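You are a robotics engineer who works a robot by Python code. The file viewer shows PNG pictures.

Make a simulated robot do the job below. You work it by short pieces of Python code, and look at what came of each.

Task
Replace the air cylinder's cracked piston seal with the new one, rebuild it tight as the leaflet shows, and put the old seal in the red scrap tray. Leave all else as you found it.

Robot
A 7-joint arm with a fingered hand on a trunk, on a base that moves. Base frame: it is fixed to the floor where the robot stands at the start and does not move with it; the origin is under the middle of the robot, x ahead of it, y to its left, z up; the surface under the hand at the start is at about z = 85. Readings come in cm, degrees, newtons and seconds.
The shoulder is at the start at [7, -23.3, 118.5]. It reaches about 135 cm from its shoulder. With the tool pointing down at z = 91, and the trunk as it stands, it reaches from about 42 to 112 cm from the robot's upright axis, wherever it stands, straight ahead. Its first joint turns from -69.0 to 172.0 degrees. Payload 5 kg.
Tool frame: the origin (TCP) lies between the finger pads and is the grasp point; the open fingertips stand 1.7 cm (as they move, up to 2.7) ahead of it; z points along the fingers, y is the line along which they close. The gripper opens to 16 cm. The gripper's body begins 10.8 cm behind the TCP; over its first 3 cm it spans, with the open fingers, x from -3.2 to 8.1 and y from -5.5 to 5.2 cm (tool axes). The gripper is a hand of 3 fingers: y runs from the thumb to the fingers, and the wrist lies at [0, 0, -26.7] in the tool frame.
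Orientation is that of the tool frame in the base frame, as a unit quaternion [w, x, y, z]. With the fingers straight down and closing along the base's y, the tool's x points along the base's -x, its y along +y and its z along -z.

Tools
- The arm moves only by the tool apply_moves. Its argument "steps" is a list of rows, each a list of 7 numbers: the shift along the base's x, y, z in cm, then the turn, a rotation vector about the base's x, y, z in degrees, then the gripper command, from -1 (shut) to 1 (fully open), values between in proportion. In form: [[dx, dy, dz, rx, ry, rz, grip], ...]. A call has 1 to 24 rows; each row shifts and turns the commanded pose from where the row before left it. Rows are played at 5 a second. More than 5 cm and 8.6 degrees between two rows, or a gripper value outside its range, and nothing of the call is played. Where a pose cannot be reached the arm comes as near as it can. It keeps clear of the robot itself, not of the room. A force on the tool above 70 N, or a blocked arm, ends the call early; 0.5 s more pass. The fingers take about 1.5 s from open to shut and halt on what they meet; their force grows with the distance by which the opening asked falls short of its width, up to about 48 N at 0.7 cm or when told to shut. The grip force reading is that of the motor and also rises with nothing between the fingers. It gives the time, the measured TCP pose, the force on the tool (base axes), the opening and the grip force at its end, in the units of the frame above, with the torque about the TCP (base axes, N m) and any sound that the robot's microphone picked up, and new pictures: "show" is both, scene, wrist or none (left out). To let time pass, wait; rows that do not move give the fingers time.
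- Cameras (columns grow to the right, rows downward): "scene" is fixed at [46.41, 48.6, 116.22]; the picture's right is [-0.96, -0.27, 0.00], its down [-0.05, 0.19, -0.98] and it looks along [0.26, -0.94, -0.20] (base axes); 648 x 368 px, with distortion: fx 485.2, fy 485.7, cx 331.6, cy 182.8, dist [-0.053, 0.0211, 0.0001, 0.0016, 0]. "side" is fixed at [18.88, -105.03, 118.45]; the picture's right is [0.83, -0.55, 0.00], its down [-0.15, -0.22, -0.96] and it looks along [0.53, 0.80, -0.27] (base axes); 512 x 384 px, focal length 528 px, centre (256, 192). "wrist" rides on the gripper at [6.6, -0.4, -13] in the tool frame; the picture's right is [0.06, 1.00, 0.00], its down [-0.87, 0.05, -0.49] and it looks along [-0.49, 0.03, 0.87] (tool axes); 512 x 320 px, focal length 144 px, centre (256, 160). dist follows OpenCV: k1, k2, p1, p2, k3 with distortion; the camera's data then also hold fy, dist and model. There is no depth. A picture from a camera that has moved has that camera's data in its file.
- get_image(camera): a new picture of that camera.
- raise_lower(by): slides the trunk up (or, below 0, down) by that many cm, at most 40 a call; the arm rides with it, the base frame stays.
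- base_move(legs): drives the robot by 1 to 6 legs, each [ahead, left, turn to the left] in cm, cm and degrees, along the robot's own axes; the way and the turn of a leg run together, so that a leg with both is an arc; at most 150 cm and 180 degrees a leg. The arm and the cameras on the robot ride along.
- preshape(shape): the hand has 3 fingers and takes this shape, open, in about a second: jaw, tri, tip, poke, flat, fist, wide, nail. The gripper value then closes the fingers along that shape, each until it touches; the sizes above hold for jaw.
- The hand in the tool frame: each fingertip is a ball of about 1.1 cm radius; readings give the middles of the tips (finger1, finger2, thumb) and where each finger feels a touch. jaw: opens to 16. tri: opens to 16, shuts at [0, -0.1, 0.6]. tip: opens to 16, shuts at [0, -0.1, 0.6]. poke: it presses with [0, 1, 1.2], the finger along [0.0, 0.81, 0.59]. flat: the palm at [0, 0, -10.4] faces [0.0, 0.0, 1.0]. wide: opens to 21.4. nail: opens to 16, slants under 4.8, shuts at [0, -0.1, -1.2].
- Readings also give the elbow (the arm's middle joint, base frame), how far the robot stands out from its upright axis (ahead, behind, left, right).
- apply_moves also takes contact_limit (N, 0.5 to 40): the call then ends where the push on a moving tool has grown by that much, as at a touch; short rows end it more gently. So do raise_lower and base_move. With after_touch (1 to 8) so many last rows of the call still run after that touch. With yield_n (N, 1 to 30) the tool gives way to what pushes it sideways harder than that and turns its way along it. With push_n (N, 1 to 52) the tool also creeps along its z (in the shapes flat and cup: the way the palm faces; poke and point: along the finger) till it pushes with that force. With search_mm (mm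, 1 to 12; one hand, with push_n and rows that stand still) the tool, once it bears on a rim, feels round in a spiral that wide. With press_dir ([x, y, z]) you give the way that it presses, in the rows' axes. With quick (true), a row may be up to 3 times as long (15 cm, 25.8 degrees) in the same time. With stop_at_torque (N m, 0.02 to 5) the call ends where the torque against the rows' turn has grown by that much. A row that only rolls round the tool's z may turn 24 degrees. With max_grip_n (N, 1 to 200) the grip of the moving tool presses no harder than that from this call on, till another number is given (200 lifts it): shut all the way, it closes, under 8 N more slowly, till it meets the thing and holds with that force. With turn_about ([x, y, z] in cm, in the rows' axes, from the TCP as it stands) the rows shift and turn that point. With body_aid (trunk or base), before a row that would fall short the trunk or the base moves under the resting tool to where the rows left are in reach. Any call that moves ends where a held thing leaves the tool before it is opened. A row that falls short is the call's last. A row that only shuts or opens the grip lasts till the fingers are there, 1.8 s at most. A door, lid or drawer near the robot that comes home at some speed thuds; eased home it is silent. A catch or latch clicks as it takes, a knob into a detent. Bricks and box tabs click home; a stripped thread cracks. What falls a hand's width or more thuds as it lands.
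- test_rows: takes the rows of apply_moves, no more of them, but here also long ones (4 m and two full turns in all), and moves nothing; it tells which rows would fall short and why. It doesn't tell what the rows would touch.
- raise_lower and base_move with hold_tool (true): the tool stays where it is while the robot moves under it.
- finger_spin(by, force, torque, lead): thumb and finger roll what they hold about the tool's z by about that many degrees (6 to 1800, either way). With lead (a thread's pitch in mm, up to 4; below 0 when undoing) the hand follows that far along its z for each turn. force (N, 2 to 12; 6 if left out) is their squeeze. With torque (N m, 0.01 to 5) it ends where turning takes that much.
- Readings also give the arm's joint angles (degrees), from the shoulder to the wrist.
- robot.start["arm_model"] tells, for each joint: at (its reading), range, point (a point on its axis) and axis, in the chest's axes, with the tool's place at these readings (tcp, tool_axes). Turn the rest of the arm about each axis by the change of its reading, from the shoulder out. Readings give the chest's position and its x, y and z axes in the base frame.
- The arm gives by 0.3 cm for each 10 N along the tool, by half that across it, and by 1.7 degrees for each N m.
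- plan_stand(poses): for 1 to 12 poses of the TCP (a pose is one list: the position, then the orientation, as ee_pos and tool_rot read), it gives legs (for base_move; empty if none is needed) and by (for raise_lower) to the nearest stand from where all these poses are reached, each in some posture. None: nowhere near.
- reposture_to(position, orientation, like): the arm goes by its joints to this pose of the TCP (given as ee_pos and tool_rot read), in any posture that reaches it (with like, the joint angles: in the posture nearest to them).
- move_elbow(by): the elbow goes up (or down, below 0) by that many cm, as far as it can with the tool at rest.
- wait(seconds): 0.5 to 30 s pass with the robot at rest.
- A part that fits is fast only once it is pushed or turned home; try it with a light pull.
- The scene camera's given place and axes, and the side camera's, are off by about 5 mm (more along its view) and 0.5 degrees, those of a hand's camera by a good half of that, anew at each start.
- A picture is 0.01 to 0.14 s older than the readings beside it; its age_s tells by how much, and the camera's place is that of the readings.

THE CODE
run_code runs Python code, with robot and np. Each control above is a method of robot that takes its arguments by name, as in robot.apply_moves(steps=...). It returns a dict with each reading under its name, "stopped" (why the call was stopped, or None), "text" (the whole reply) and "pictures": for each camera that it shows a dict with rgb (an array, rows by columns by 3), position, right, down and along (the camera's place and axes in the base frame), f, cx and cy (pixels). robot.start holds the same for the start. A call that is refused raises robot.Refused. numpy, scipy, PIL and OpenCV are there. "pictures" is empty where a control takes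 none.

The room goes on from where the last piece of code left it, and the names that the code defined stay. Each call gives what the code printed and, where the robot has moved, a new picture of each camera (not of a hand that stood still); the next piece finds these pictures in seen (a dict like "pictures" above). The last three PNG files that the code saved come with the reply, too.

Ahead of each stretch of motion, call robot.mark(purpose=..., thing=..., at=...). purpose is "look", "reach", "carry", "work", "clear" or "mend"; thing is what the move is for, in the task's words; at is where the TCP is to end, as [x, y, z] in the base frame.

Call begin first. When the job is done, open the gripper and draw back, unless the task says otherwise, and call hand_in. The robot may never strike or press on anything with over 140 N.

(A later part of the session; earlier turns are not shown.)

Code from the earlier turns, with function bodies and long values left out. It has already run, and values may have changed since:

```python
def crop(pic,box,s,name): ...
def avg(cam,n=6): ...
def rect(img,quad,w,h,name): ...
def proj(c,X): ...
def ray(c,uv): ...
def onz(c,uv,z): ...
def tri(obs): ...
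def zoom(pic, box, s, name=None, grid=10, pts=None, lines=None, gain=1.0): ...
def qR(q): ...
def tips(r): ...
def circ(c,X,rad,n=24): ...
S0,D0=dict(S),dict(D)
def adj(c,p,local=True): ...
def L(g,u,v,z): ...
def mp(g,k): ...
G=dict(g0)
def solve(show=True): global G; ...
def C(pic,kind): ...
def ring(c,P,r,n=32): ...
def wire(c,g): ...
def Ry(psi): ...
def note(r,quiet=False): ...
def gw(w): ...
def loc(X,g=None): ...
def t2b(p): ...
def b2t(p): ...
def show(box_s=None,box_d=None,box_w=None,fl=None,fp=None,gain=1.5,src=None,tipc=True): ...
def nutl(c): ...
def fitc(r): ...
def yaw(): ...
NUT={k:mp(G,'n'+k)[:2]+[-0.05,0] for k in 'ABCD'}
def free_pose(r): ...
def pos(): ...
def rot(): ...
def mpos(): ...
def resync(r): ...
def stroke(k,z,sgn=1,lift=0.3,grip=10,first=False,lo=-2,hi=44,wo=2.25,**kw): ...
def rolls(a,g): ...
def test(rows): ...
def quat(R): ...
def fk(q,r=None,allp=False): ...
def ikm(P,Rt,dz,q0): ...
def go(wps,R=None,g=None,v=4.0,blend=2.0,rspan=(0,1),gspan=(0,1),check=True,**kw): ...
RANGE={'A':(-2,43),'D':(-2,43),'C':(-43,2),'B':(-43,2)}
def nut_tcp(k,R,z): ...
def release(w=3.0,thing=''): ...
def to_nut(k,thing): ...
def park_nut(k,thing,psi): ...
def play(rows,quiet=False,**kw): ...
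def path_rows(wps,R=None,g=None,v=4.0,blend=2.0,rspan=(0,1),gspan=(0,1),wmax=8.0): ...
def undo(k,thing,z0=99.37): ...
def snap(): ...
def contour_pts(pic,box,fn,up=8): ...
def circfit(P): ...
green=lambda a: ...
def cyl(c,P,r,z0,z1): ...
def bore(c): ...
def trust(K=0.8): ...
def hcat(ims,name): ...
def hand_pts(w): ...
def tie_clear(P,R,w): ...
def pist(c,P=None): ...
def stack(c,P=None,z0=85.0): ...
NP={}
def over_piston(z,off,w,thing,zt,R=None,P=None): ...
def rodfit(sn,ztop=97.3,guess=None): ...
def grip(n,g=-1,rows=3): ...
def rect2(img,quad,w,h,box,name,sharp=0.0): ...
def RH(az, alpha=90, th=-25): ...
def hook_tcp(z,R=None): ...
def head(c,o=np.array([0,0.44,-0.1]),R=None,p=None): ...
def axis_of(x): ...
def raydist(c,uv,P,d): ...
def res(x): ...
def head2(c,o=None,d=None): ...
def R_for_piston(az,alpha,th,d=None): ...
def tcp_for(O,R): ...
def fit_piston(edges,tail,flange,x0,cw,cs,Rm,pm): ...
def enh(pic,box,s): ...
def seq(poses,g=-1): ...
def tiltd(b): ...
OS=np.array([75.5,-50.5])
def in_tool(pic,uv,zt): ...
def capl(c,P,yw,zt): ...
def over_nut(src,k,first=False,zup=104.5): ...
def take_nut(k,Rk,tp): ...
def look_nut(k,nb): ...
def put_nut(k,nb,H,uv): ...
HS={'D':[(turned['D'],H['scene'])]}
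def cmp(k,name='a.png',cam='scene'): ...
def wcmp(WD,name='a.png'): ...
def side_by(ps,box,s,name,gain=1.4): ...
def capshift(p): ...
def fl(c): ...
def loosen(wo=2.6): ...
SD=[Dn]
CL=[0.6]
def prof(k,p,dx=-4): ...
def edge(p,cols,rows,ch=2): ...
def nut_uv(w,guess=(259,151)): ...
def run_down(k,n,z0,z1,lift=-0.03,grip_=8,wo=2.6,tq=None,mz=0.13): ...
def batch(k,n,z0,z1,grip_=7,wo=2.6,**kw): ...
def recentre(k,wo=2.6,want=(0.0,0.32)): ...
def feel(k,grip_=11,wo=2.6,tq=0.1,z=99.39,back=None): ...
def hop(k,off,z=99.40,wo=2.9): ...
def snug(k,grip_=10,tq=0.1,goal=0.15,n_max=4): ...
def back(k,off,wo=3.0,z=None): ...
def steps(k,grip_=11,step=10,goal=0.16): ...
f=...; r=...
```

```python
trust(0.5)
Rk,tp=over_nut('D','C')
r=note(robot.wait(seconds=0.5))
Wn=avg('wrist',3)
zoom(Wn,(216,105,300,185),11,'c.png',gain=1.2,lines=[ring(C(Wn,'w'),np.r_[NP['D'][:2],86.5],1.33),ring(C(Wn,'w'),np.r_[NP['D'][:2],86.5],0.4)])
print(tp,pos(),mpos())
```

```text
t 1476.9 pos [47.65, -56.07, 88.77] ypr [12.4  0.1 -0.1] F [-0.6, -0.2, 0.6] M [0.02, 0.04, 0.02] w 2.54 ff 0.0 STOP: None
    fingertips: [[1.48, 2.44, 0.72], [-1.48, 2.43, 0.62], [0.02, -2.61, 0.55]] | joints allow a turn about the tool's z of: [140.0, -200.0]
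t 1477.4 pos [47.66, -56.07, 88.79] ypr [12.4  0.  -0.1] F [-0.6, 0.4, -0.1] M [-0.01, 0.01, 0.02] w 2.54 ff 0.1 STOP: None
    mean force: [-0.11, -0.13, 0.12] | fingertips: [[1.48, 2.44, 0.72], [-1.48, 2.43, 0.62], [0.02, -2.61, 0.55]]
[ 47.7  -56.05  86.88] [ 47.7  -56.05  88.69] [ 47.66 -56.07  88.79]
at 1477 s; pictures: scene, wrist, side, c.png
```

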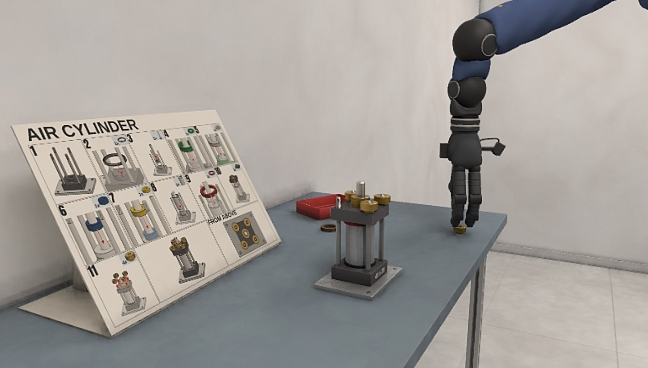

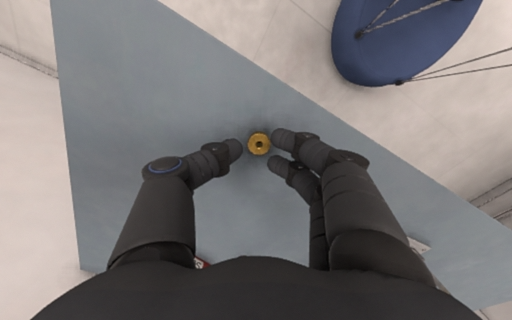

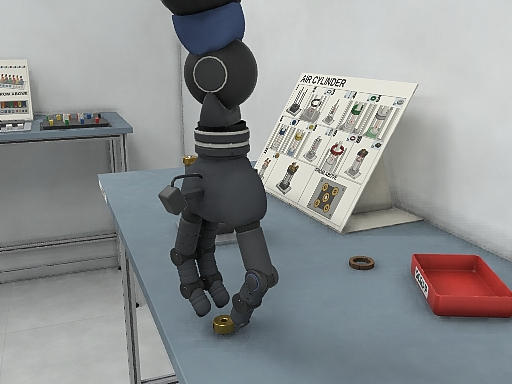

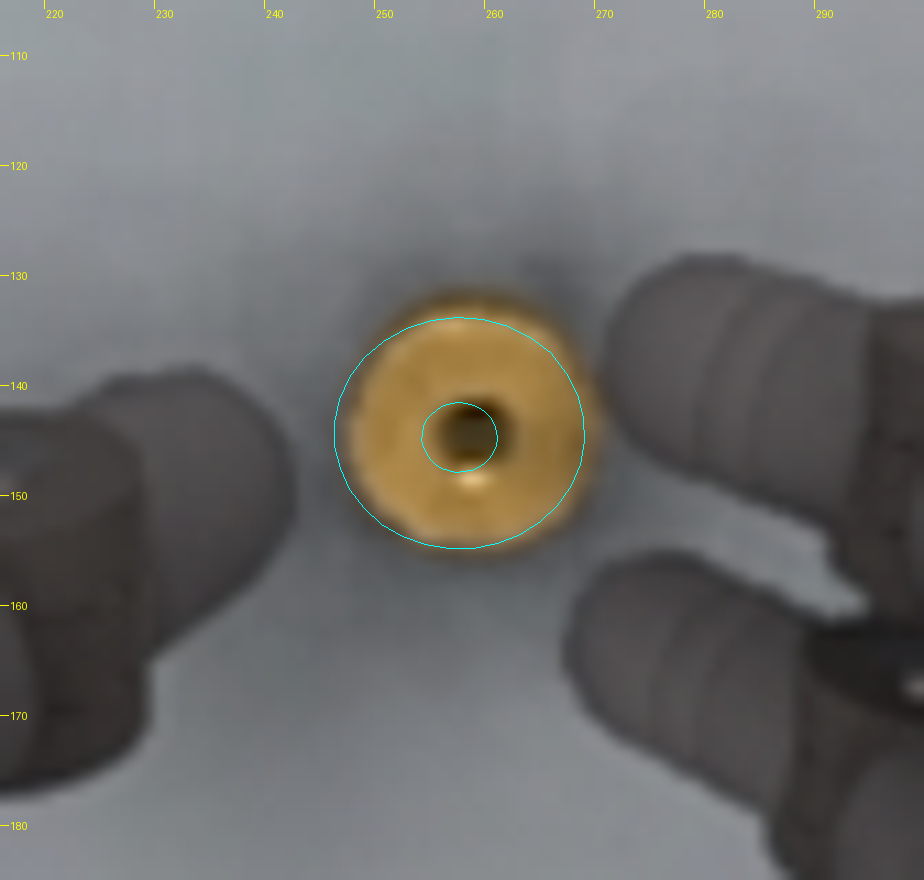

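```python
nb=take_nut('C',Rk,tp+0.07*Rk[:,1]-0.07*Rk[:,0])
print('nb',nb)
H=look_nut('C',nb)
```

```text
t 1479.2 pos [47.88, -55.95, 86.91] ypr [12.4  0.  -0.1] F [0.2, 0.3, -0.2] M [0.01, -0.02, 0.0] w 2.54 ff 0.1 STOP: stopped in row 5: the force on the tool changed by as much as was asked; the commanded pose now lies on the row's line, as far along as the tool got
    fingertips: [[1.48, 2.44, 0.72], [-1.48, 2.43, 0.62], [0.02, -2.61, 0.55]] | joints allow a turn about the tool's z of: [140.0, -200.0] | stopped in row 5: the force on the tool changed by as much as was asked; the commanded pose now lies on the row's line, as far along as the tool got
t 1480.5 pos [47.78, -55.78, 86.87] ypr [12.4  0.  -0.1] F [0.0, -0.2, 1.2] M [-0.01, -0.01, -0.03] w 1.36 ff 5.6 STOP: None
    mean force: [0.01, -0.18, 0.11] | fingertips: [[1.47, 1.99, 0.63], [-1.48, 1.76, 0.63], [-0.04, -1.92, 0.49]] | touch: [[0.96, 1.28, 0.68], [-0.85, 1.25, 0.6], [0.12, -0.9, 0.44]] | joints allow a turn about the tool's z of: [140.0, -200.0]
t 1481.2 pos [47.78, -55.78, 86.86] ypr [12.4  0.  -0.1] F [0.1, 1.5, 0.8] M [-0.01, -0.01, 0.01] w 1.44 ff 5.5 STOP: None
    mean force: [-0.11, -0.09, 0.66] | fingertips: [[1.47, 1.99, 0.63], [-1.51, 1.61, 0.57], [-0.04, -1.92, 0.49]] | touch: [[1.08, 1.41, 0.61], [-0.91, 1.19, 0.63], [0.16, -1.0, 0.63]] | joints allow a turn about the tool's z of: [140.0, -200.0]
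touch circle: tool [0.19 0.37] r 1.37 base [ 47.54 -55.5   86.25]
t 1485.8 pos [66.11, -22.99, 101.5] ypr [12.9 -0.3  0.3] F [0.1, -0.3, -0.2] M [-0.02, -0.03, 0.01] w 1.36 ff 5.3 STOP: None
    fingertips: [[1.48, 1.88, 0.69], [-1.51, 1.61, 0.57], [0.04, -1.75, 0.5]] | touch: [[1.03, 1.27, 0.72], [-0.91, 1.07, 0.57], [0.15, -0.95, 0.53]] | joints allow a turn about the tool's z of: [110.0, -230.0]
t 1486.3 pos [66.14, -23.01, 101.5] ypr [12.9 -0.3  0.3] F [0.2, 0.6, 0.2] M [-0.03, -0.04, 0.01] w 1.36 ff 5.3 STOP: None
    mean force: [0.33, 0.09, -0.46] | fingertips: [[1.48, 1.88, 0.69], [-1.51, 1.61, 0.57], [0.04, -1.75, 0.5]] | touch: [[0.99, 1.3, 0.71], [-0.87, 1.12, 0.57], [0.2, -0.92, 0.49]]
nb 1.8599999999999994
at 1486 s; pictures: scene, wrist, side, a.png, b.png, c.png
```

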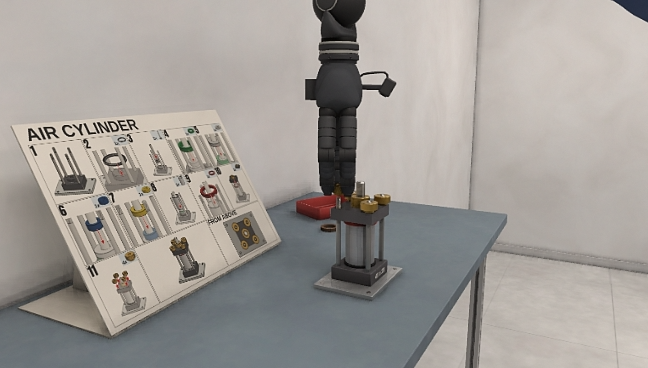

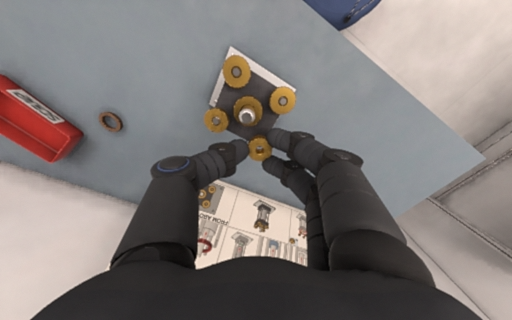

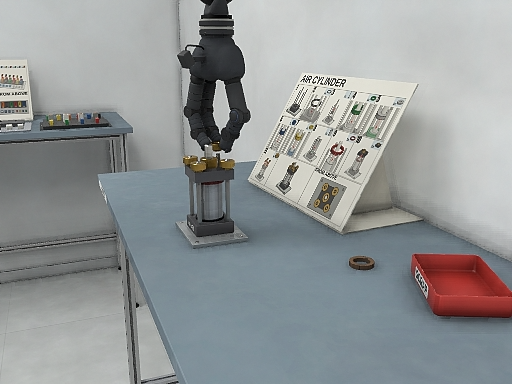

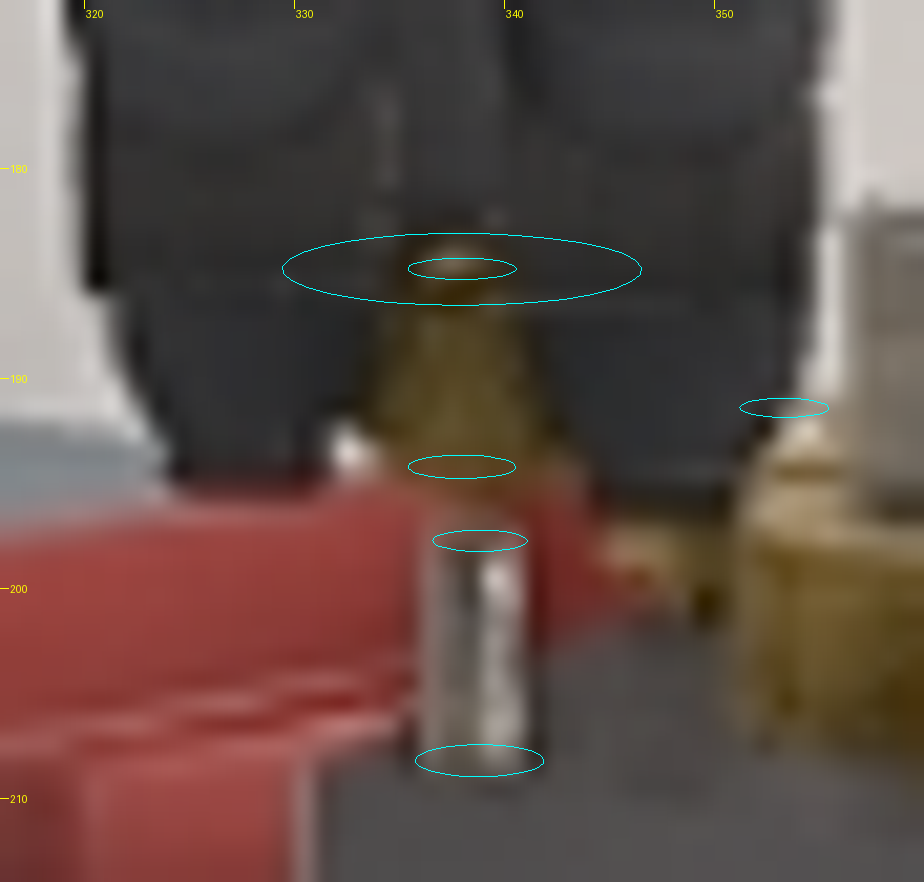

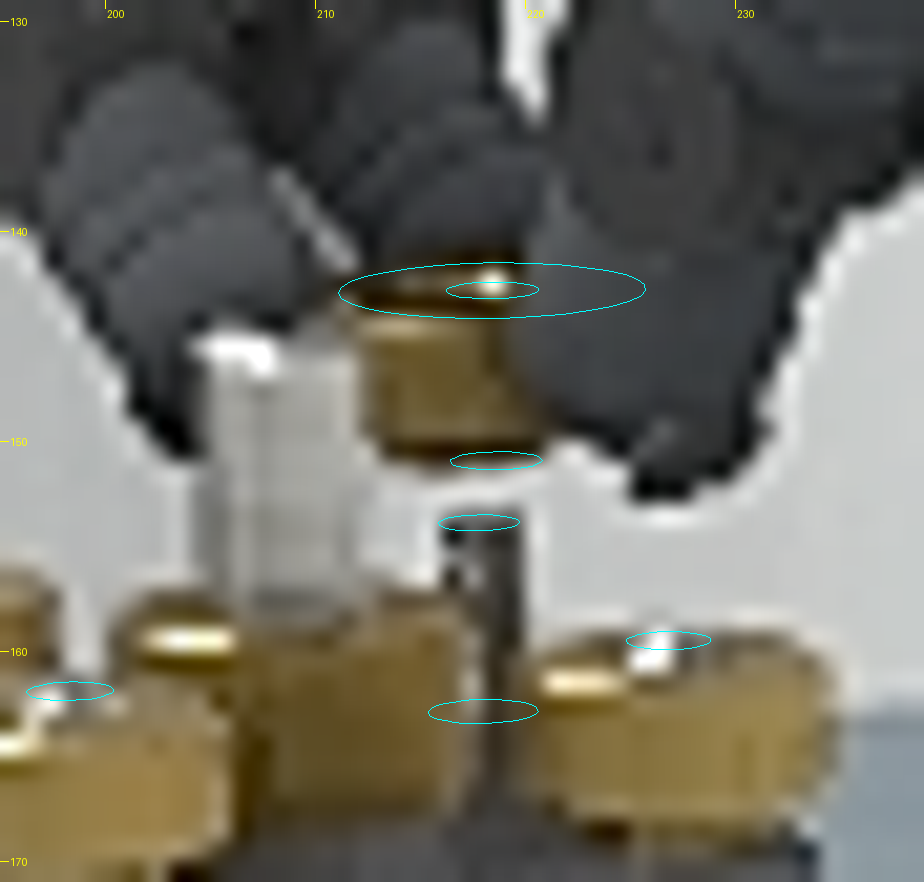

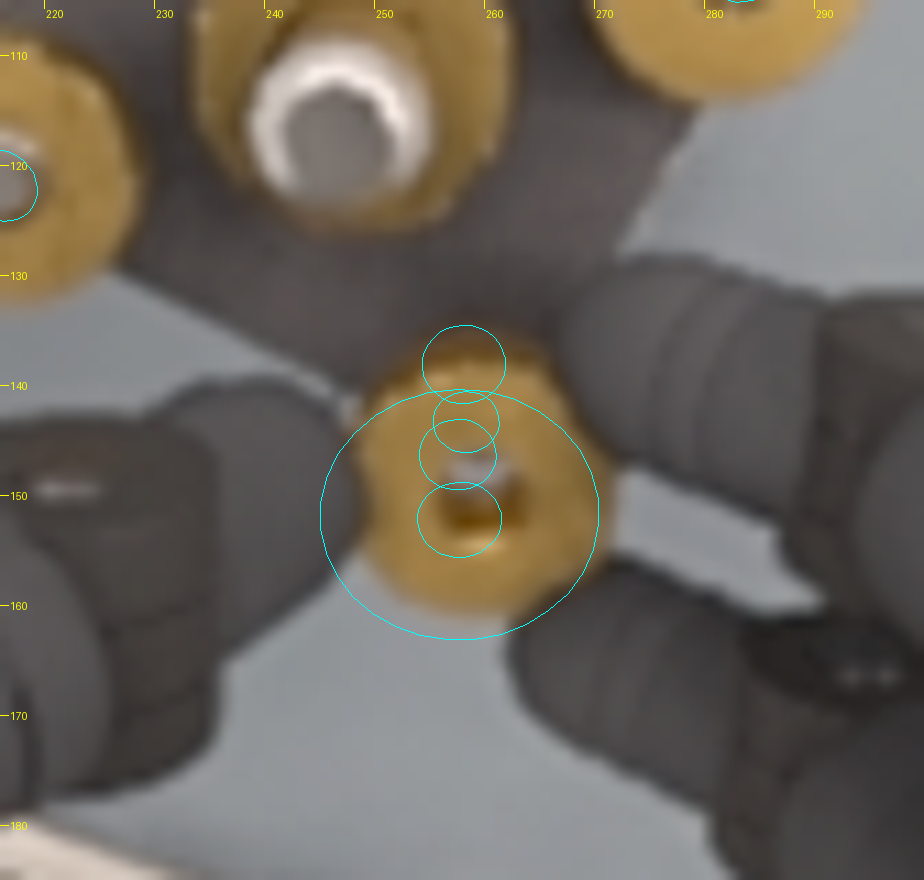

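```python
c0=np.array(NUT['C'],float); NUT['C']=c0+[0.02,-0.07]
q=put_nut('C',nb,H,(259.7,149.7)); NUT['C']=c0
H=look_nut('C',nb)
```

```text
nut in tool [0.14 0.37 0.36]
shift [ 0.04 -0.06 -0.25]
t 1488.5 pos [66.2, -23.02, 99.81] ypr [12.9 -0.3  0.3] F [2.6, -0.7, -1.3] M [0.03, 0.0, 0.0] w 1.35 ff 8.3 STOP: stopped in row 8: the force on the tool changed by as much as was asked; the commanded pose now lies on the row's line, as far along as the tool got
    fingertips: [[1.47, 1.93, 0.6], [-1.51, 1.61, 0.57], [-0.02, -1.97, 0.59]] | touch: [[0.98, 1.11, 0.64], [-0.81, 1.25, 0.52], [0.19, -1.07, 0.51]] | joints allow a turn about the tool's z of: [110.0, -230.0] | stopped in row 8: the force on the tool changed by as much as was asked; the commanded pose now lies on the row's line, as far along as the tool got
nut bottom 97.95
at 1488 s; pictures: scene, wrist, side, a.png, b.png, c.png
```

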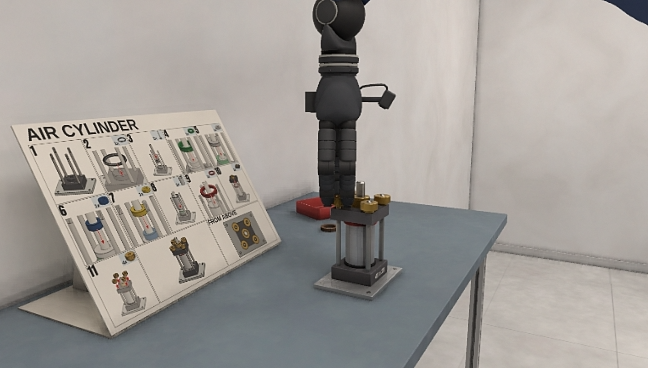

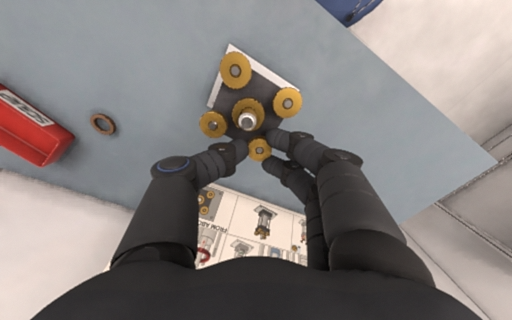

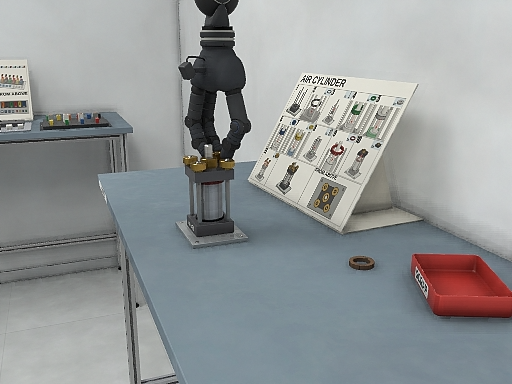

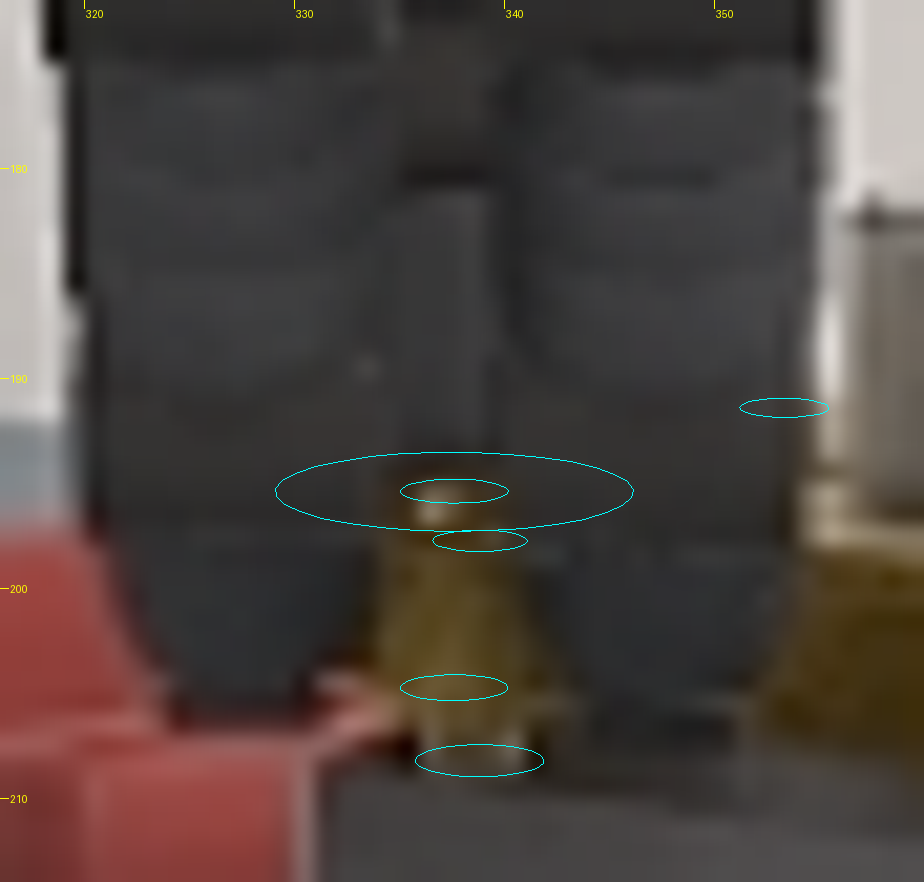

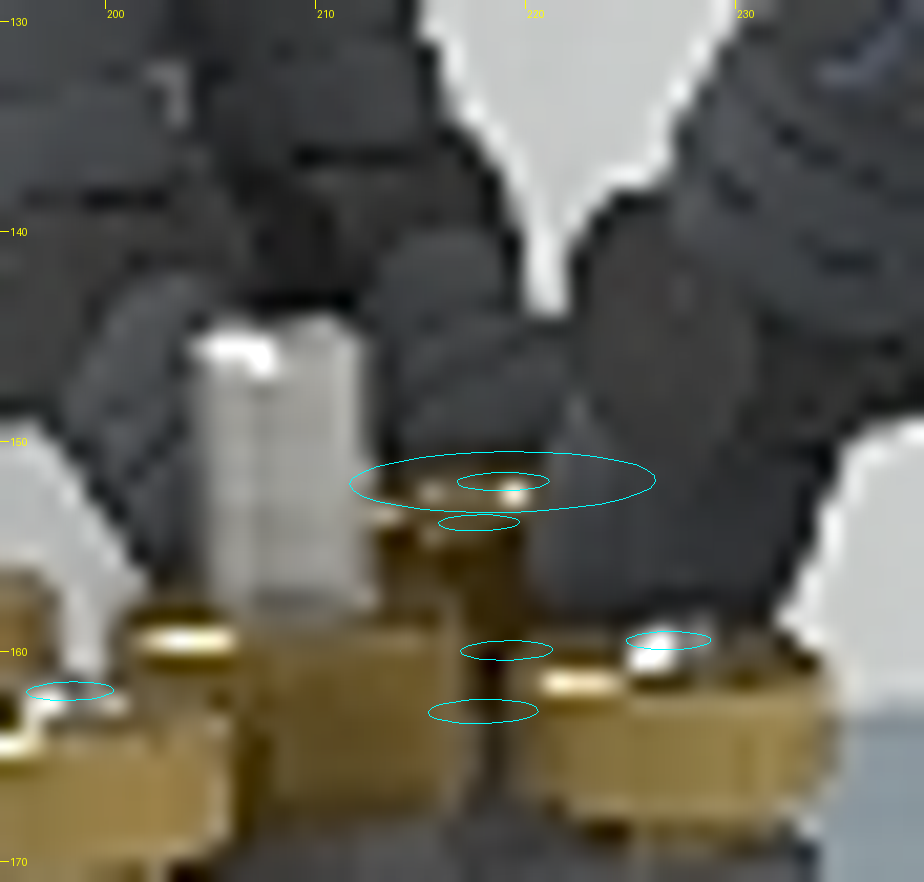

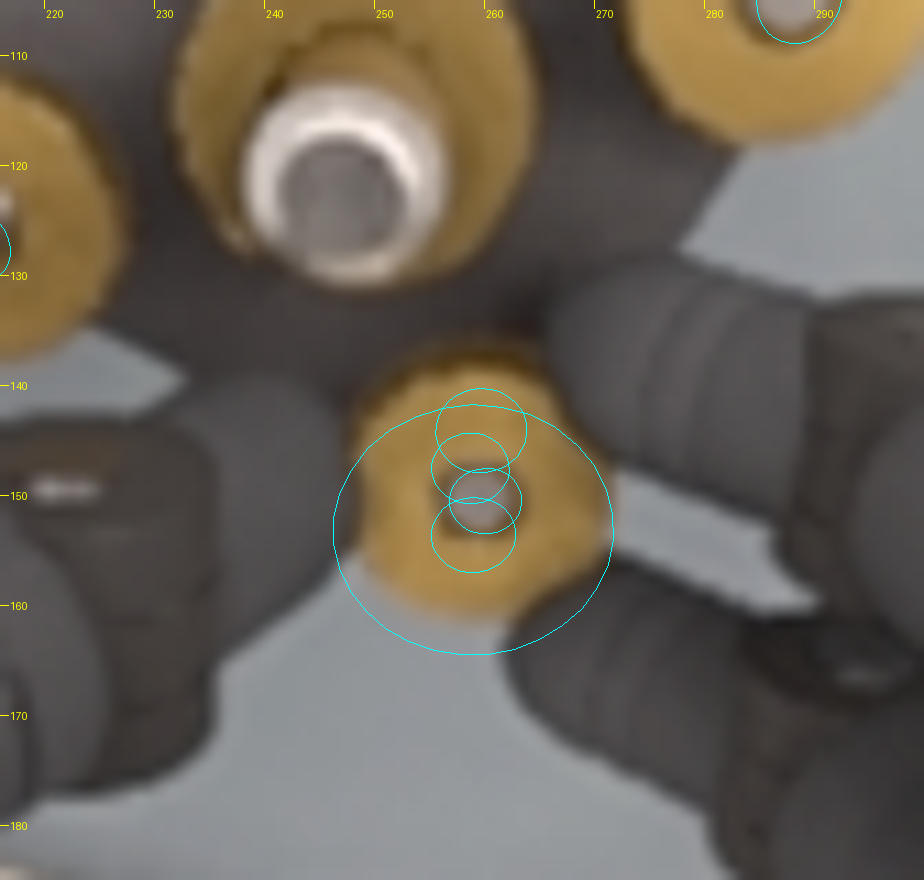

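```python
HS['C']=[(0,H['scene'])]; SD.append(H['side']); CL[0]=0.04; RANGE['C']=(-41,-1)
NUT['C']=c0+[0.05,-0.03]
robot.mark(purpose='work',thing='brass nut on tie rod',at=[65.9,-22.95,99.4])
r=stroke('C',99.7,sgn=-1,lift=-0.12,grip=8,first=True,lo=-41,hi=-1,wo=2.55)
r=batch('C',12,99.60,99.46,grip_=8,wo=2.6)
```

```text
C t 1489.7 turned -21 c [ 66.1  -22.72  99.73] yaw -40.9 F [0.5, -3.4, -0.6] Mz -0.01 w 1.32 ff 7.8 tz [0.64, 0.55, 0.5]  
C t 1493.8 turned -61 c [ 66.03 -22.65  99.52] yaw -41.1 F [1.7, -2.6, 0.9] Mz 0.04 w 1.57 ff 8.5 tz [0.56, 0.62, 0.46]  
      tips y 1.8 1.61 -1.97
C t 1497.5 turned -101 c [ 65.97 -22.69  99.55] yaw -41.1 F [0.0, -1.4, 0.4] Mz -0.02 w 1.36 ff 5.5 tz [0.69, 0.61, 0.47]  
      tips y 1.79 1.91 -1.97
C t 1501.7 turned -141 c [ 65.95 -22.71  99.56] yaw -41.0 F [-0.3, 1.1, -1.1] Mz -0.01 w 1.45 ff 7.5 tz [0.56, 0.65, 0.53]  
      tips y 1.78 1.86 -1.97
C t 1505.3 turned -181 c [ 65.95 -22.7   99.54] yaw -41.1 F [-0.2, -0.2, 0.4] Mz 0.02 w 1.6 ff 5.7 tz [0.6, 0.59, 0.53]  
      tips y 1.78 1.95 -1.97
C t 1509.3 turned -221 c [ 65.95 -22.69  99.52] yaw -40.9 F [-0.3, -1.5, -0.5] Mz 0.04 w 1.51 ff 8.6 tz [0.52, 0.56, 0.49]  
      tips y 1.71 1.76 -1.97
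C t 1513.6 turned -261 c [ 65.96 -22.68  99.53] yaw -41.0 F [1.7, -0.5, 0.7] Mz 0.02 w 1.66 ff 8.2 tz [0.67, 0.58, 0.45]  
      tips y 1.71 1.7 -2.02
C t 1517.6 turned -301 c [ 65.97 -22.7   99.54] yaw -41.0 F [1.1, -1.8, 0.4] Mz 0.02 w 1.5 ff 7.8 tz [0.59, 0.65, 0.56]  
      tips y 1.92 1.82 -1.86
C t 1521.9 turned -341 c [ 65.96 -22.69  99.52] yaw -41.0 F [1.0, 0.1, 0.8] Mz 0.01 w 1.59 ff 5.3 tz [0.56, 0.6, 0.51]  
      tips y 1.76 1.82 -2.06
C t 1525.6 turned -381 c [ 65.98 -22.72  99.47] yaw -41.0 F [-0.9, 1.5, -0.3] Mz 0.02 w 1.74 ff 7.9 tz [0.57, 0.61, 0.41]  
      tips y 1.76 1.82 -1.88
C t 1529.7 turned -421 c [ 65.99 -22.7   99.48] yaw -41.1 F [2.3, 1.2, -0.1] Mz 0.03 w 1.71 ff 8.5 tz [0.58, 0.52, 0.37]  
      tips y 1.76 1.66 -2.03
C t 1533.8 turned -461 c [ 65.98 -22.69  99.46] yaw -41.0 F [2.1, -2.2, -0.1] Mz 0.01 w 1.55 ff 6.9 tz [0.58, 0.56, 0.49]  
      tips y 1.76 1.73 -1.91
C t 1537.8 turned -501 c [ 65.97 -22.69  99.46] yaw -41.0 F [2.9, -1.4, -0.6] Mz 0.06 w 1.5 ff 7.9 tz [0.61, 0.55, 0.51]  
      tips y 1.76 1.73 -1.91
nut in tool [258.57 150.85] [23.1 24.9] [-0.15  0.27  0.62]
at 1540 s; pictures: scene, wrist, side, a.png, b.png
```

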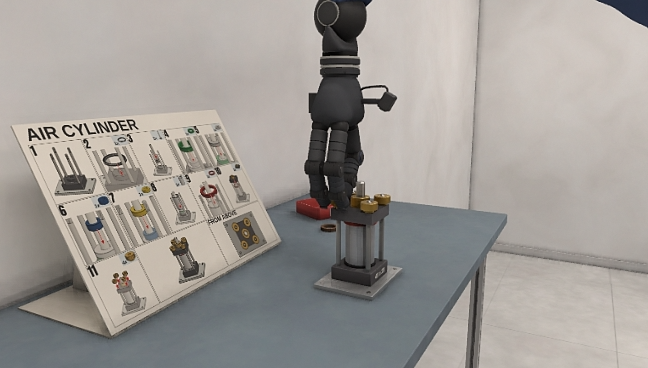

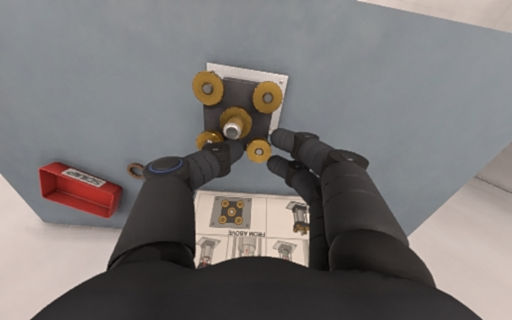

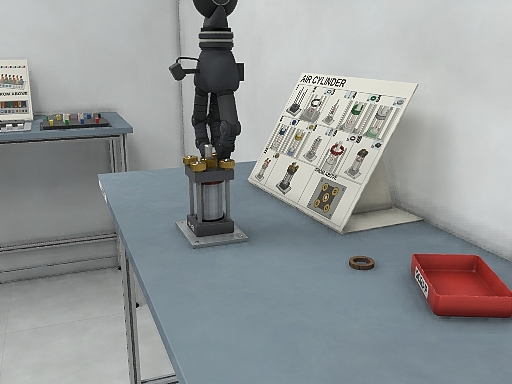

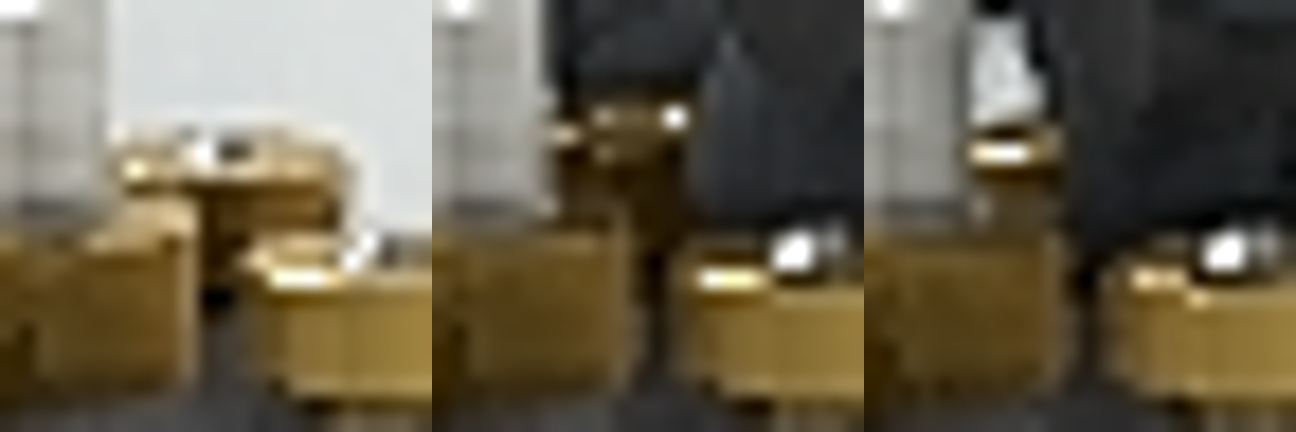

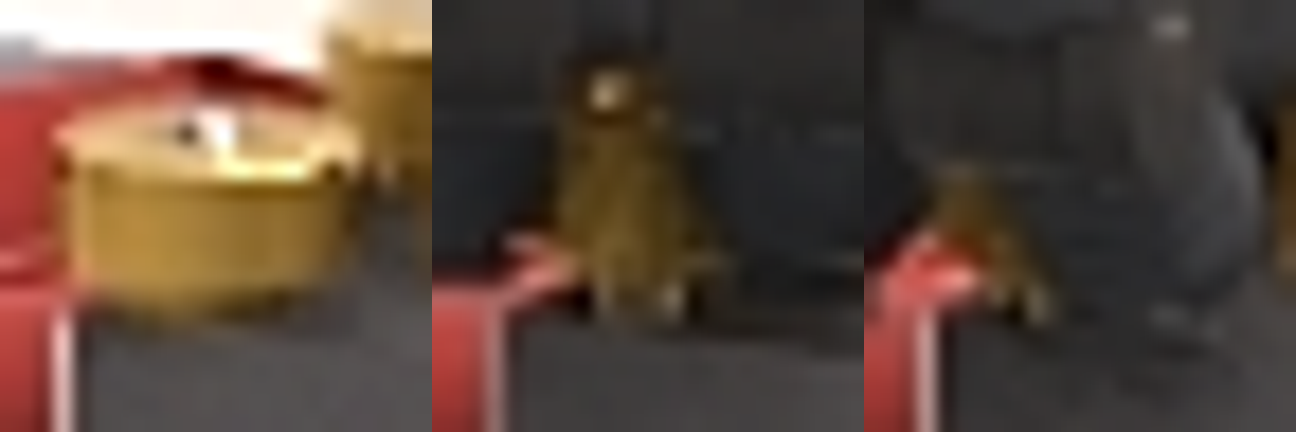

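```python
r=batch('C',20,99.46,99.39,grip_=8,wo=2.6,mz=0.085)
for p in [D0]+SD[-2:]: print(np.round(p['rgb'][149:162,213:217].astype(float).mean((1,2))))
```

```text
C t 1542.4 turned -541 c [ 65.96 -22.69  99.43] yaw -40.9 F [0.5, -0.9, 2.1] Mz 0.02 w 1.35 ff 8.1 tz [0.52, 0.6, 0.53]  
      tips y 1.53 1.63 -1.74
C t 1546.7 turned -581 c [ 65.96 -22.71  99.45] yaw -41.0 F [-1.5, 2.2, 0.1] Mz 0.03 w 1.16 ff 8.6 tz [0.64, 0.59, 0.43]  
      tips y 1.49 1.63 -1.73
C t 1551.0 turned -621 c [ 65.95 -22.73  99.43] yaw -41.0 F [-2.6, -1.0, 0.2] Mz 0.02 w 1.5 ff 8.0 tz [0.52, 0.56, 0.54]  
      tips y 1.88 1.77 -1.9
C t 1555.0 turned -661 c [ 65.97 -22.71  99.44] yaw -41.1 F [1.5, -0.4, 0.4] Mz 0.01 w 1.64 ff 8.4 tz [0.55, 0.61, 0.43]  
      tips y 1.79 1.65 -1.94
C t 1558.7 turned -701 c [ 65.97 -22.76  99.41] yaw -40.9 F [1.2, -1.2, 2.7] Mz 0.0 w 1.51 ff 5.9 tz [0.62, 0.53, 0.6]  
      tips y 1.91 1.8 -1.9
C t 1562.6 turned -741 c [ 65.97 -22.72  99.41] yaw -41.0 F [1.0, -1.2, 0.3] Mz 0.03 w 1.52 ff 5.8 tz [0.56, 0.56, 0.5]  
      tips y 1.81 1.8 -1.9
C t 1566.6 turned -781 c [ 65.96 -22.65  99.44] yaw -41.0 F [-0.4, -2.3, 0.0] Mz 0.01 w 1.59 ff 8.2 tz [0.58, 0.57, 0.48]  
      tips y 1.69 1.8 -2.04
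C t 1570.5 turned -821 c [ 65.98 -22.69  99.44] yaw -40.9 F [1.0, 0.1, 0.3] Mz -0.02 w 1.61 ff 8.0 tz [0.6, 0.56, 0.48]  
      tips y 1.69 1.64 -2.04
C t 1574.6 turned -861 c [ 65.97 -22.69  99.45] yaw -41.0 F [3.0, -2.9, 0.4] Mz 0.02 w 1.52 ff 7.6 tz [0.53, 0.61, 0.5]  
      tips y 1.69 1.64 -2.04
C t 1578.4 turned -901 c [ 65.94 -22.69  99.45] yaw -41.1 F [4.7, -1.8, -0.7] Mz 0.02 w 1.38 ff 8.1 tz [0.68, 0.54, 0.48]  
      tips y 1.84 1.64 -1.87
C t 1583.0 turned -941 c [ 65.96 -22.68  99.44] yaw -41.1 F [1.7, -2.2, -0.3] Mz 0.02 w 1.56 ff 7.9 tz [0.63, 0.57, 0.44]  
      tips y 1.87 1.58 -2.01
C t 1586.8 turned -981 c [ 65.96 -22.69  99.44] yaw -41.0 F [2.5, -2.5, -0.1] Mz 0.03 w 1.4 ff 7.8 tz [0.57, 0.59, 0.45]  
      tips y 1.87 1.58 -1.95
C t 1590.7 turned -1021 c [ 65.97 -22.7   99.41] yaw -41.0 F [0.1, -1.9, 0.1] Mz 0.0 w 1.38 ff 8.1 tz [0.48, 0.45, 0.44]  
      tips y 1.39 1.43 -1.71
C t 1594.3 turned -1061 c [ 65.97 -22.71  99.4 ] yaw -41.0 F [0.4, -3.8, -0.1] Mz 0.03 w 1.25 ff 8.0 tz [0.61, 0.48, 0.4]  
      tips y 1.54 1.28 -1.59
C t 1598.2 turned -1101 c [ 65.96 -22.68  99.38] yaw -41.0 F [-0.7, -3.5, 0.4] Mz 0.04 w 0.77 ff 7.6 tz [0.5, 0.4, 0.5]  
      tips y 1.13 1.12 -1.64
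C t 1602.2 turned -1141 c [ 66.01 -22.69  99.38] yaw -41.0 F [1.1, -2.5, 0.9] Mz 0.01 w 1.34 ff 8.4 tz [0.5, 0.56, 0.37]  
      tips y 1.37 1.25 -1.79
C t 1606.5 turned -1181 c [ 66.01 -22.69  99.36] yaw -41.0 F [0.1, 0.7, 2.3] Mz 0.0 w 1.71 ff 5.6 tz [0.64, 0.59, 0.36]  
      tips y 1.83 1.65 -2.04
C t 1610.3 turned -1221 c [ 65.95 -22.66  99.36] yaw -41.0 F [1.2, 0.5, 0.7] Mz 0.06 w 0.89 ff 5.4 tz [0.54, 0.63, 0.38]  
      tips y 1.04 1.25 -1.79
C t 1614.3 turned -1261 c [ 65.95 -22.71  99.38] yaw -41.0 F [-0.3, -0.8, -0.2] Mz 0.03 w 1.68 ff 6.6 tz [0.63, 0.57, 0.43]  
      tips y 1.63 1.84 -1.92
C t 1618.5 turned -1301 c [ 65.95 -22.68  99.43] yaw -41.1 F [-1.4, -1.4, 0.2] Mz 0.05 w 1.54 ff 7.7 tz [0.59, 0.53, 0.46]  
      tips y 1.63 1.84 -1.98
nut in tool [257.42 150.32] [22.9 24.4] [-0.1   0.15  0.6 ]
[182. 181. 181. 186. 152. 137. 154.  55. 133. 141.  88.  67.  71.]
[ 97. 119. 131.  88.  44. 159.  24.  36.  50.  44.  49.  57.  56.]
[ 78.  90. 100. 111. 118.  89. 102.  15.  50.  49.  49.  56.  54.]
at 1619 s; pictures: scene, wrist, side, a.png, b.png
```

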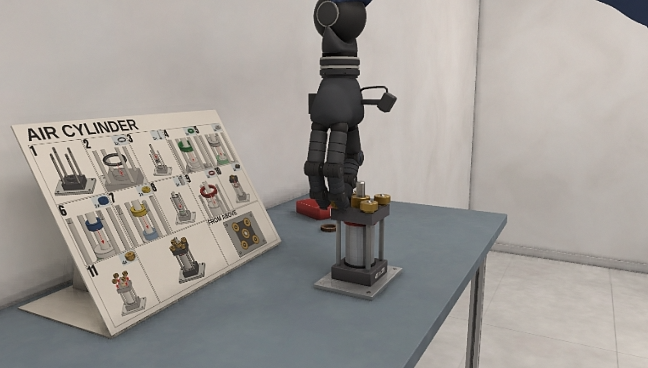

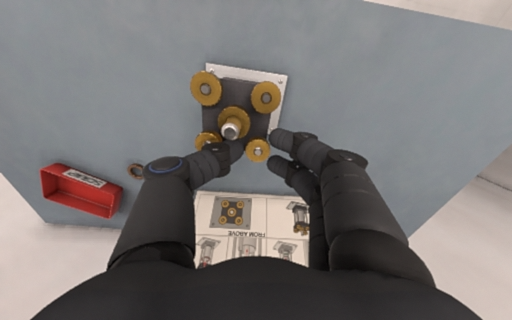

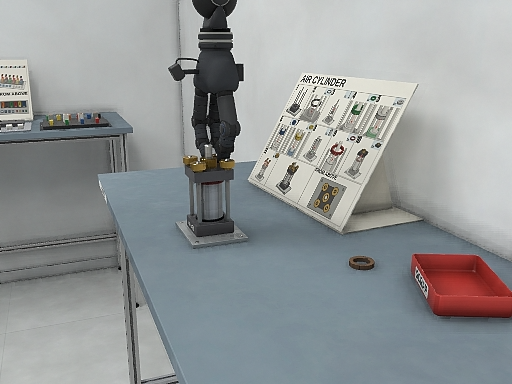

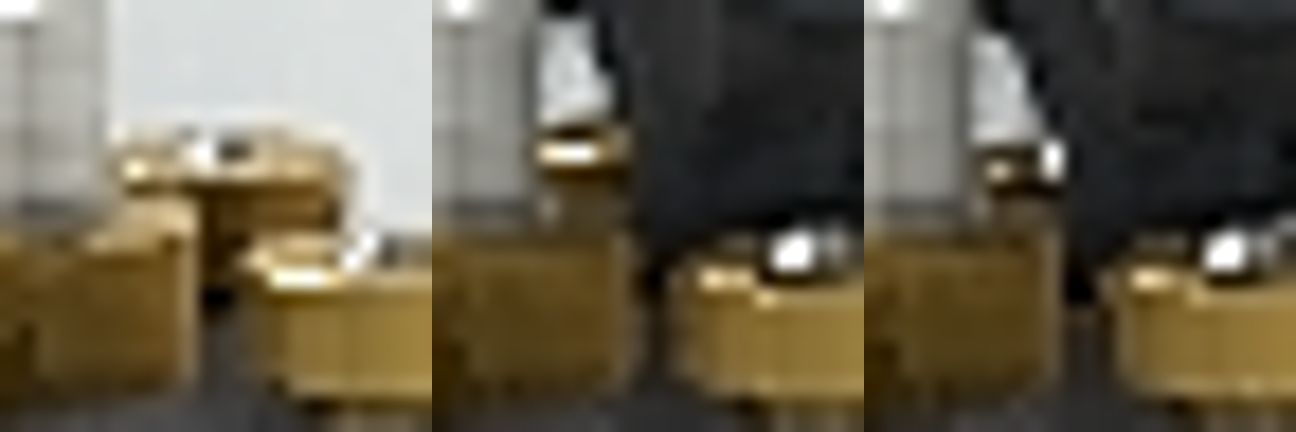

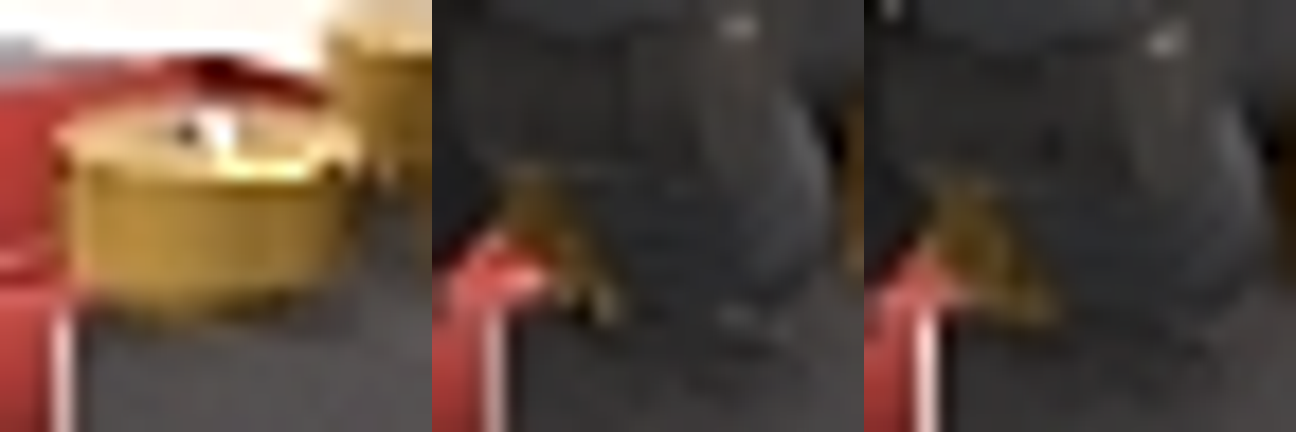

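```python
NUT['C']=NUT['C']+[0.0,-0.05]; RANGE['C']=(-38,-2)
r=run_down('C',3,99.40,99.40,lift=-0.01,grip_=10,wo=2.6,mz=0.075)
f=r['fingertips']
if min(f[0][1],f[1][1])>0.6:
    r=back('C',-4,wo=2.7,z=99.40); print(r['force'],r['ee_pos'])
    r=steps('C',12,step=12)
    f=r['fingertips']
    if min(f[0][1],f[1][1])>0.5: r=loosen()
SD.append(avg('side',8))
for p in [D0]+SD[-2:]: print(np.round(p['rgb'][149:162,213:217].astype(float).mean((1,2))))
side_by([D0]+SD[-2:],(208,146,236,172),16,'a.png',1.2)
```

```text
C t 1622.2 turned -1337 c [ 65.99 -22.76  99.36] yaw -38.0 F [1.3, -0.9, 0.7] Mz 0.06 w 1.5 ff 10.1 tz [0.5, 0.6, 0.47]  
      tips y 1.67 1.51 -1.87
C t 1626.1 turned -1373 c [ 65.96 -22.73  99.36] yaw -37.9 F [-1.5, -3.3, -0.7] Mz 0.02 w 0.78 ff 10.3 tz [0.61, 0.46, 0.52]  
      tips y 1.07 1.31 -1.44
C t 1631.1 turned -1409 c [ 65.97 -22.74  99.37] yaw -37.9 F [0.5, -4.3, -0.3] Mz 0.11 w 0.84 ff 10.3 tz [0.55, 0.67, 0.47]  
      tips y 1.18 1.46 -1.44
[0.1, -0.1, -0.5] [66.15, -23.06, 99.44]
gripped [-0.2, 0.1, 0.5] [0.01, 0.02, 0.0] 8.4 [1.92, 1.83, -1.85] [[0.95, 1.24, 0.71], [-0.95, 1.31, 0.61], [0.0, -0.88, 0.45]]
yaw -16.0 [1.3, -2.6, 0.7] [0.01, -0.01, 0.09] 11.7 [1.81, 1.73, -1.85] [[1.01, 1.19, 0.61], [-0.95, 1.17, 0.67], [0.12, -0.98, 0.48]]  []
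yaw -28.0 [-1.4, -3.0, 0.0] [-0.02, -0.02, 0.1] 12.2 [1.57, 1.73, -1.85] [[0.92, 1.12, 0.61], [-0.97, 1.14, 0.6], [-0.07, -1.0, 0.43]]  []
yaw -37.9 [-4.6, 0.5, -0.9] [0.01, 0.03, 0.1] 11.8 [1.57, 1.9, -1.75] [[1.02, 1.12, 0.65], [-1.13, 1.25, 0.58], [-0.11, -0.85, 0.5]]  []
[182. 181. 181. 186. 152. 137. 154.  55. 133. 141.  88.  67.  71.]
[ 78.  90. 100. 111. 118.  89. 102.  15.  50.  49.  49.  56.  54.]
[39. 48. 58. 74. 87. 89. 78. 20. 46. 48. 49. 55. 53.]
at 1640 s; pictures: scene, wrist, side, a.png
```

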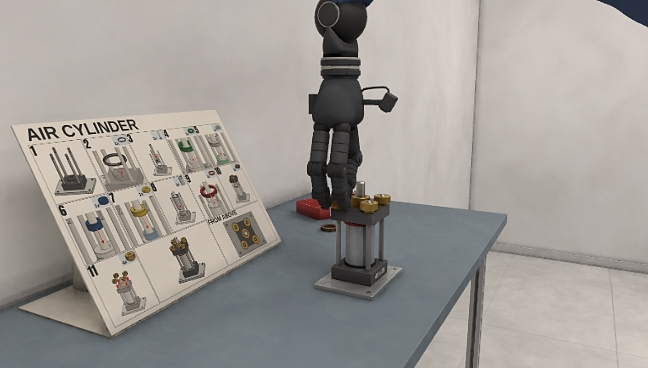

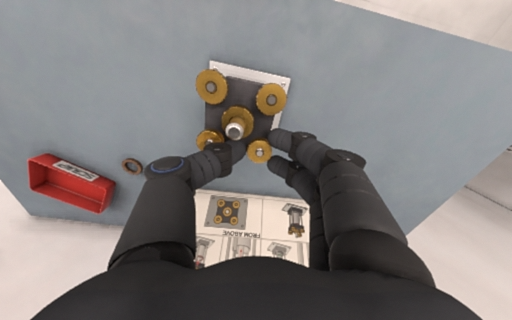

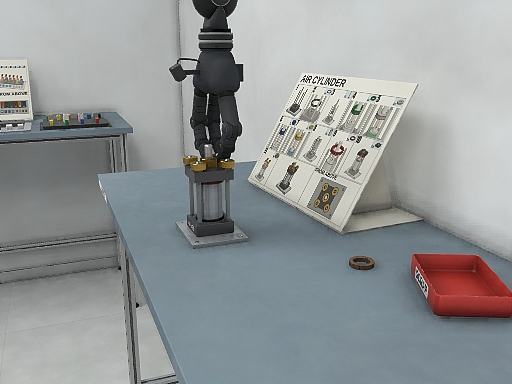

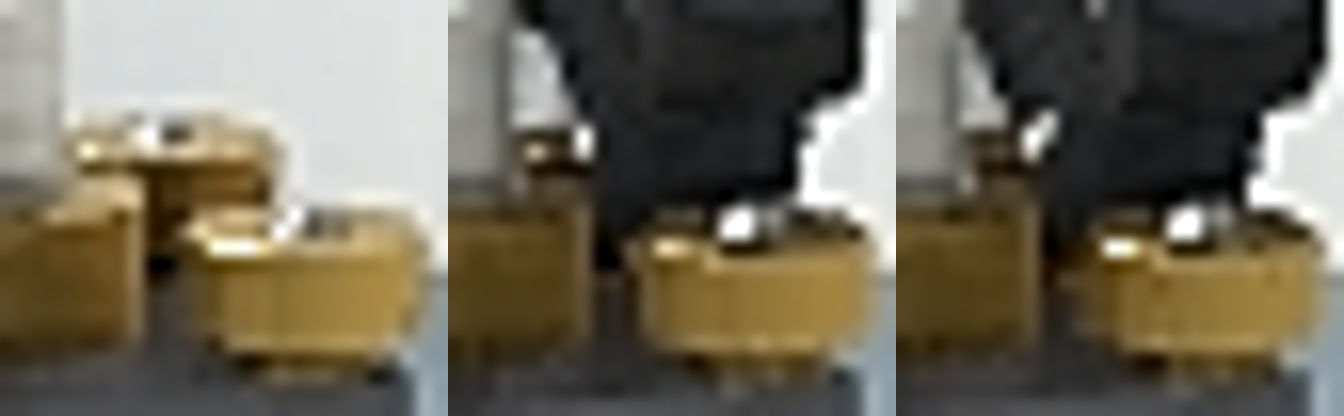

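```python
r=back('C',-3,wo=2.7,z=99.38); print(r['force'],r['ee_pos'])
r=steps('C',13,step=18)
f=r['fingertips']
if min(f[0][1],f[1][1])>0.5: r=loosen()
SD.append(avg('side',8))
side_by([D0]+SD[-2:],(208,146,236,172),16,'a.png',1.2)
print(OS, G, L(G,23,-38,85))
```

```text
[-0.5, -0.1, -0.6] [66.08, -23.03, 99.38]
gripped [-0.5, -1.4, 0.0] [-0.01, 0.01, 0.01] 8.6 [1.75, 1.8, -1.92] [[0.78, 1.34, 0.61], [-0.94, 1.12, 0.52], [-0.17, -1.05, 0.43]]
yaw -21.1 [2.6, -2.1, -1.2] [-0.01, 0.02, 0.08] 13.1 [1.61, 1.75, -1.92] [[0.98, 1.17, 0.58], [-0.94, 1.08, 0.5], [0.23, -0.97, 0.33]]  []
yaw -38.0 [-2.7, -2.6, -0.1] [-0.01, 0.0, 0.1] 12.6 [1.51, 1.81, -1.92] [[0.87, 1.06, 0.58], [-1.01, 1.07, 0.6], [-0.13, -0.99, 0.51]]  []
[ 75.5 -50.5] {'cx': np.float64(62.86011063596915), 'cy': np.float64(-24.65964976961131), 'yaw': np.float64(-12.305394489102849), 'a': np.float64(2.6120482484577128), 'znut': np.float64(98.92684381619458), 'zrod': np.float64(101.2721708813549), 'px': np.float64(5.00237726821851), 'py': np.float64(6.507547411938033), 'zp': np.float64(85.77682487748322), 'hb': np.float64(3.4463569773862908), 'zb': np.float64(87.91811159956835), 'zc0': np.float64(95.68359557222132), 'zc1': np.float64(97.57119538093458)} [ 77.23 -66.69  85.  ]
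at 1646 s; pictures: scene, wrist, side, a.png
```

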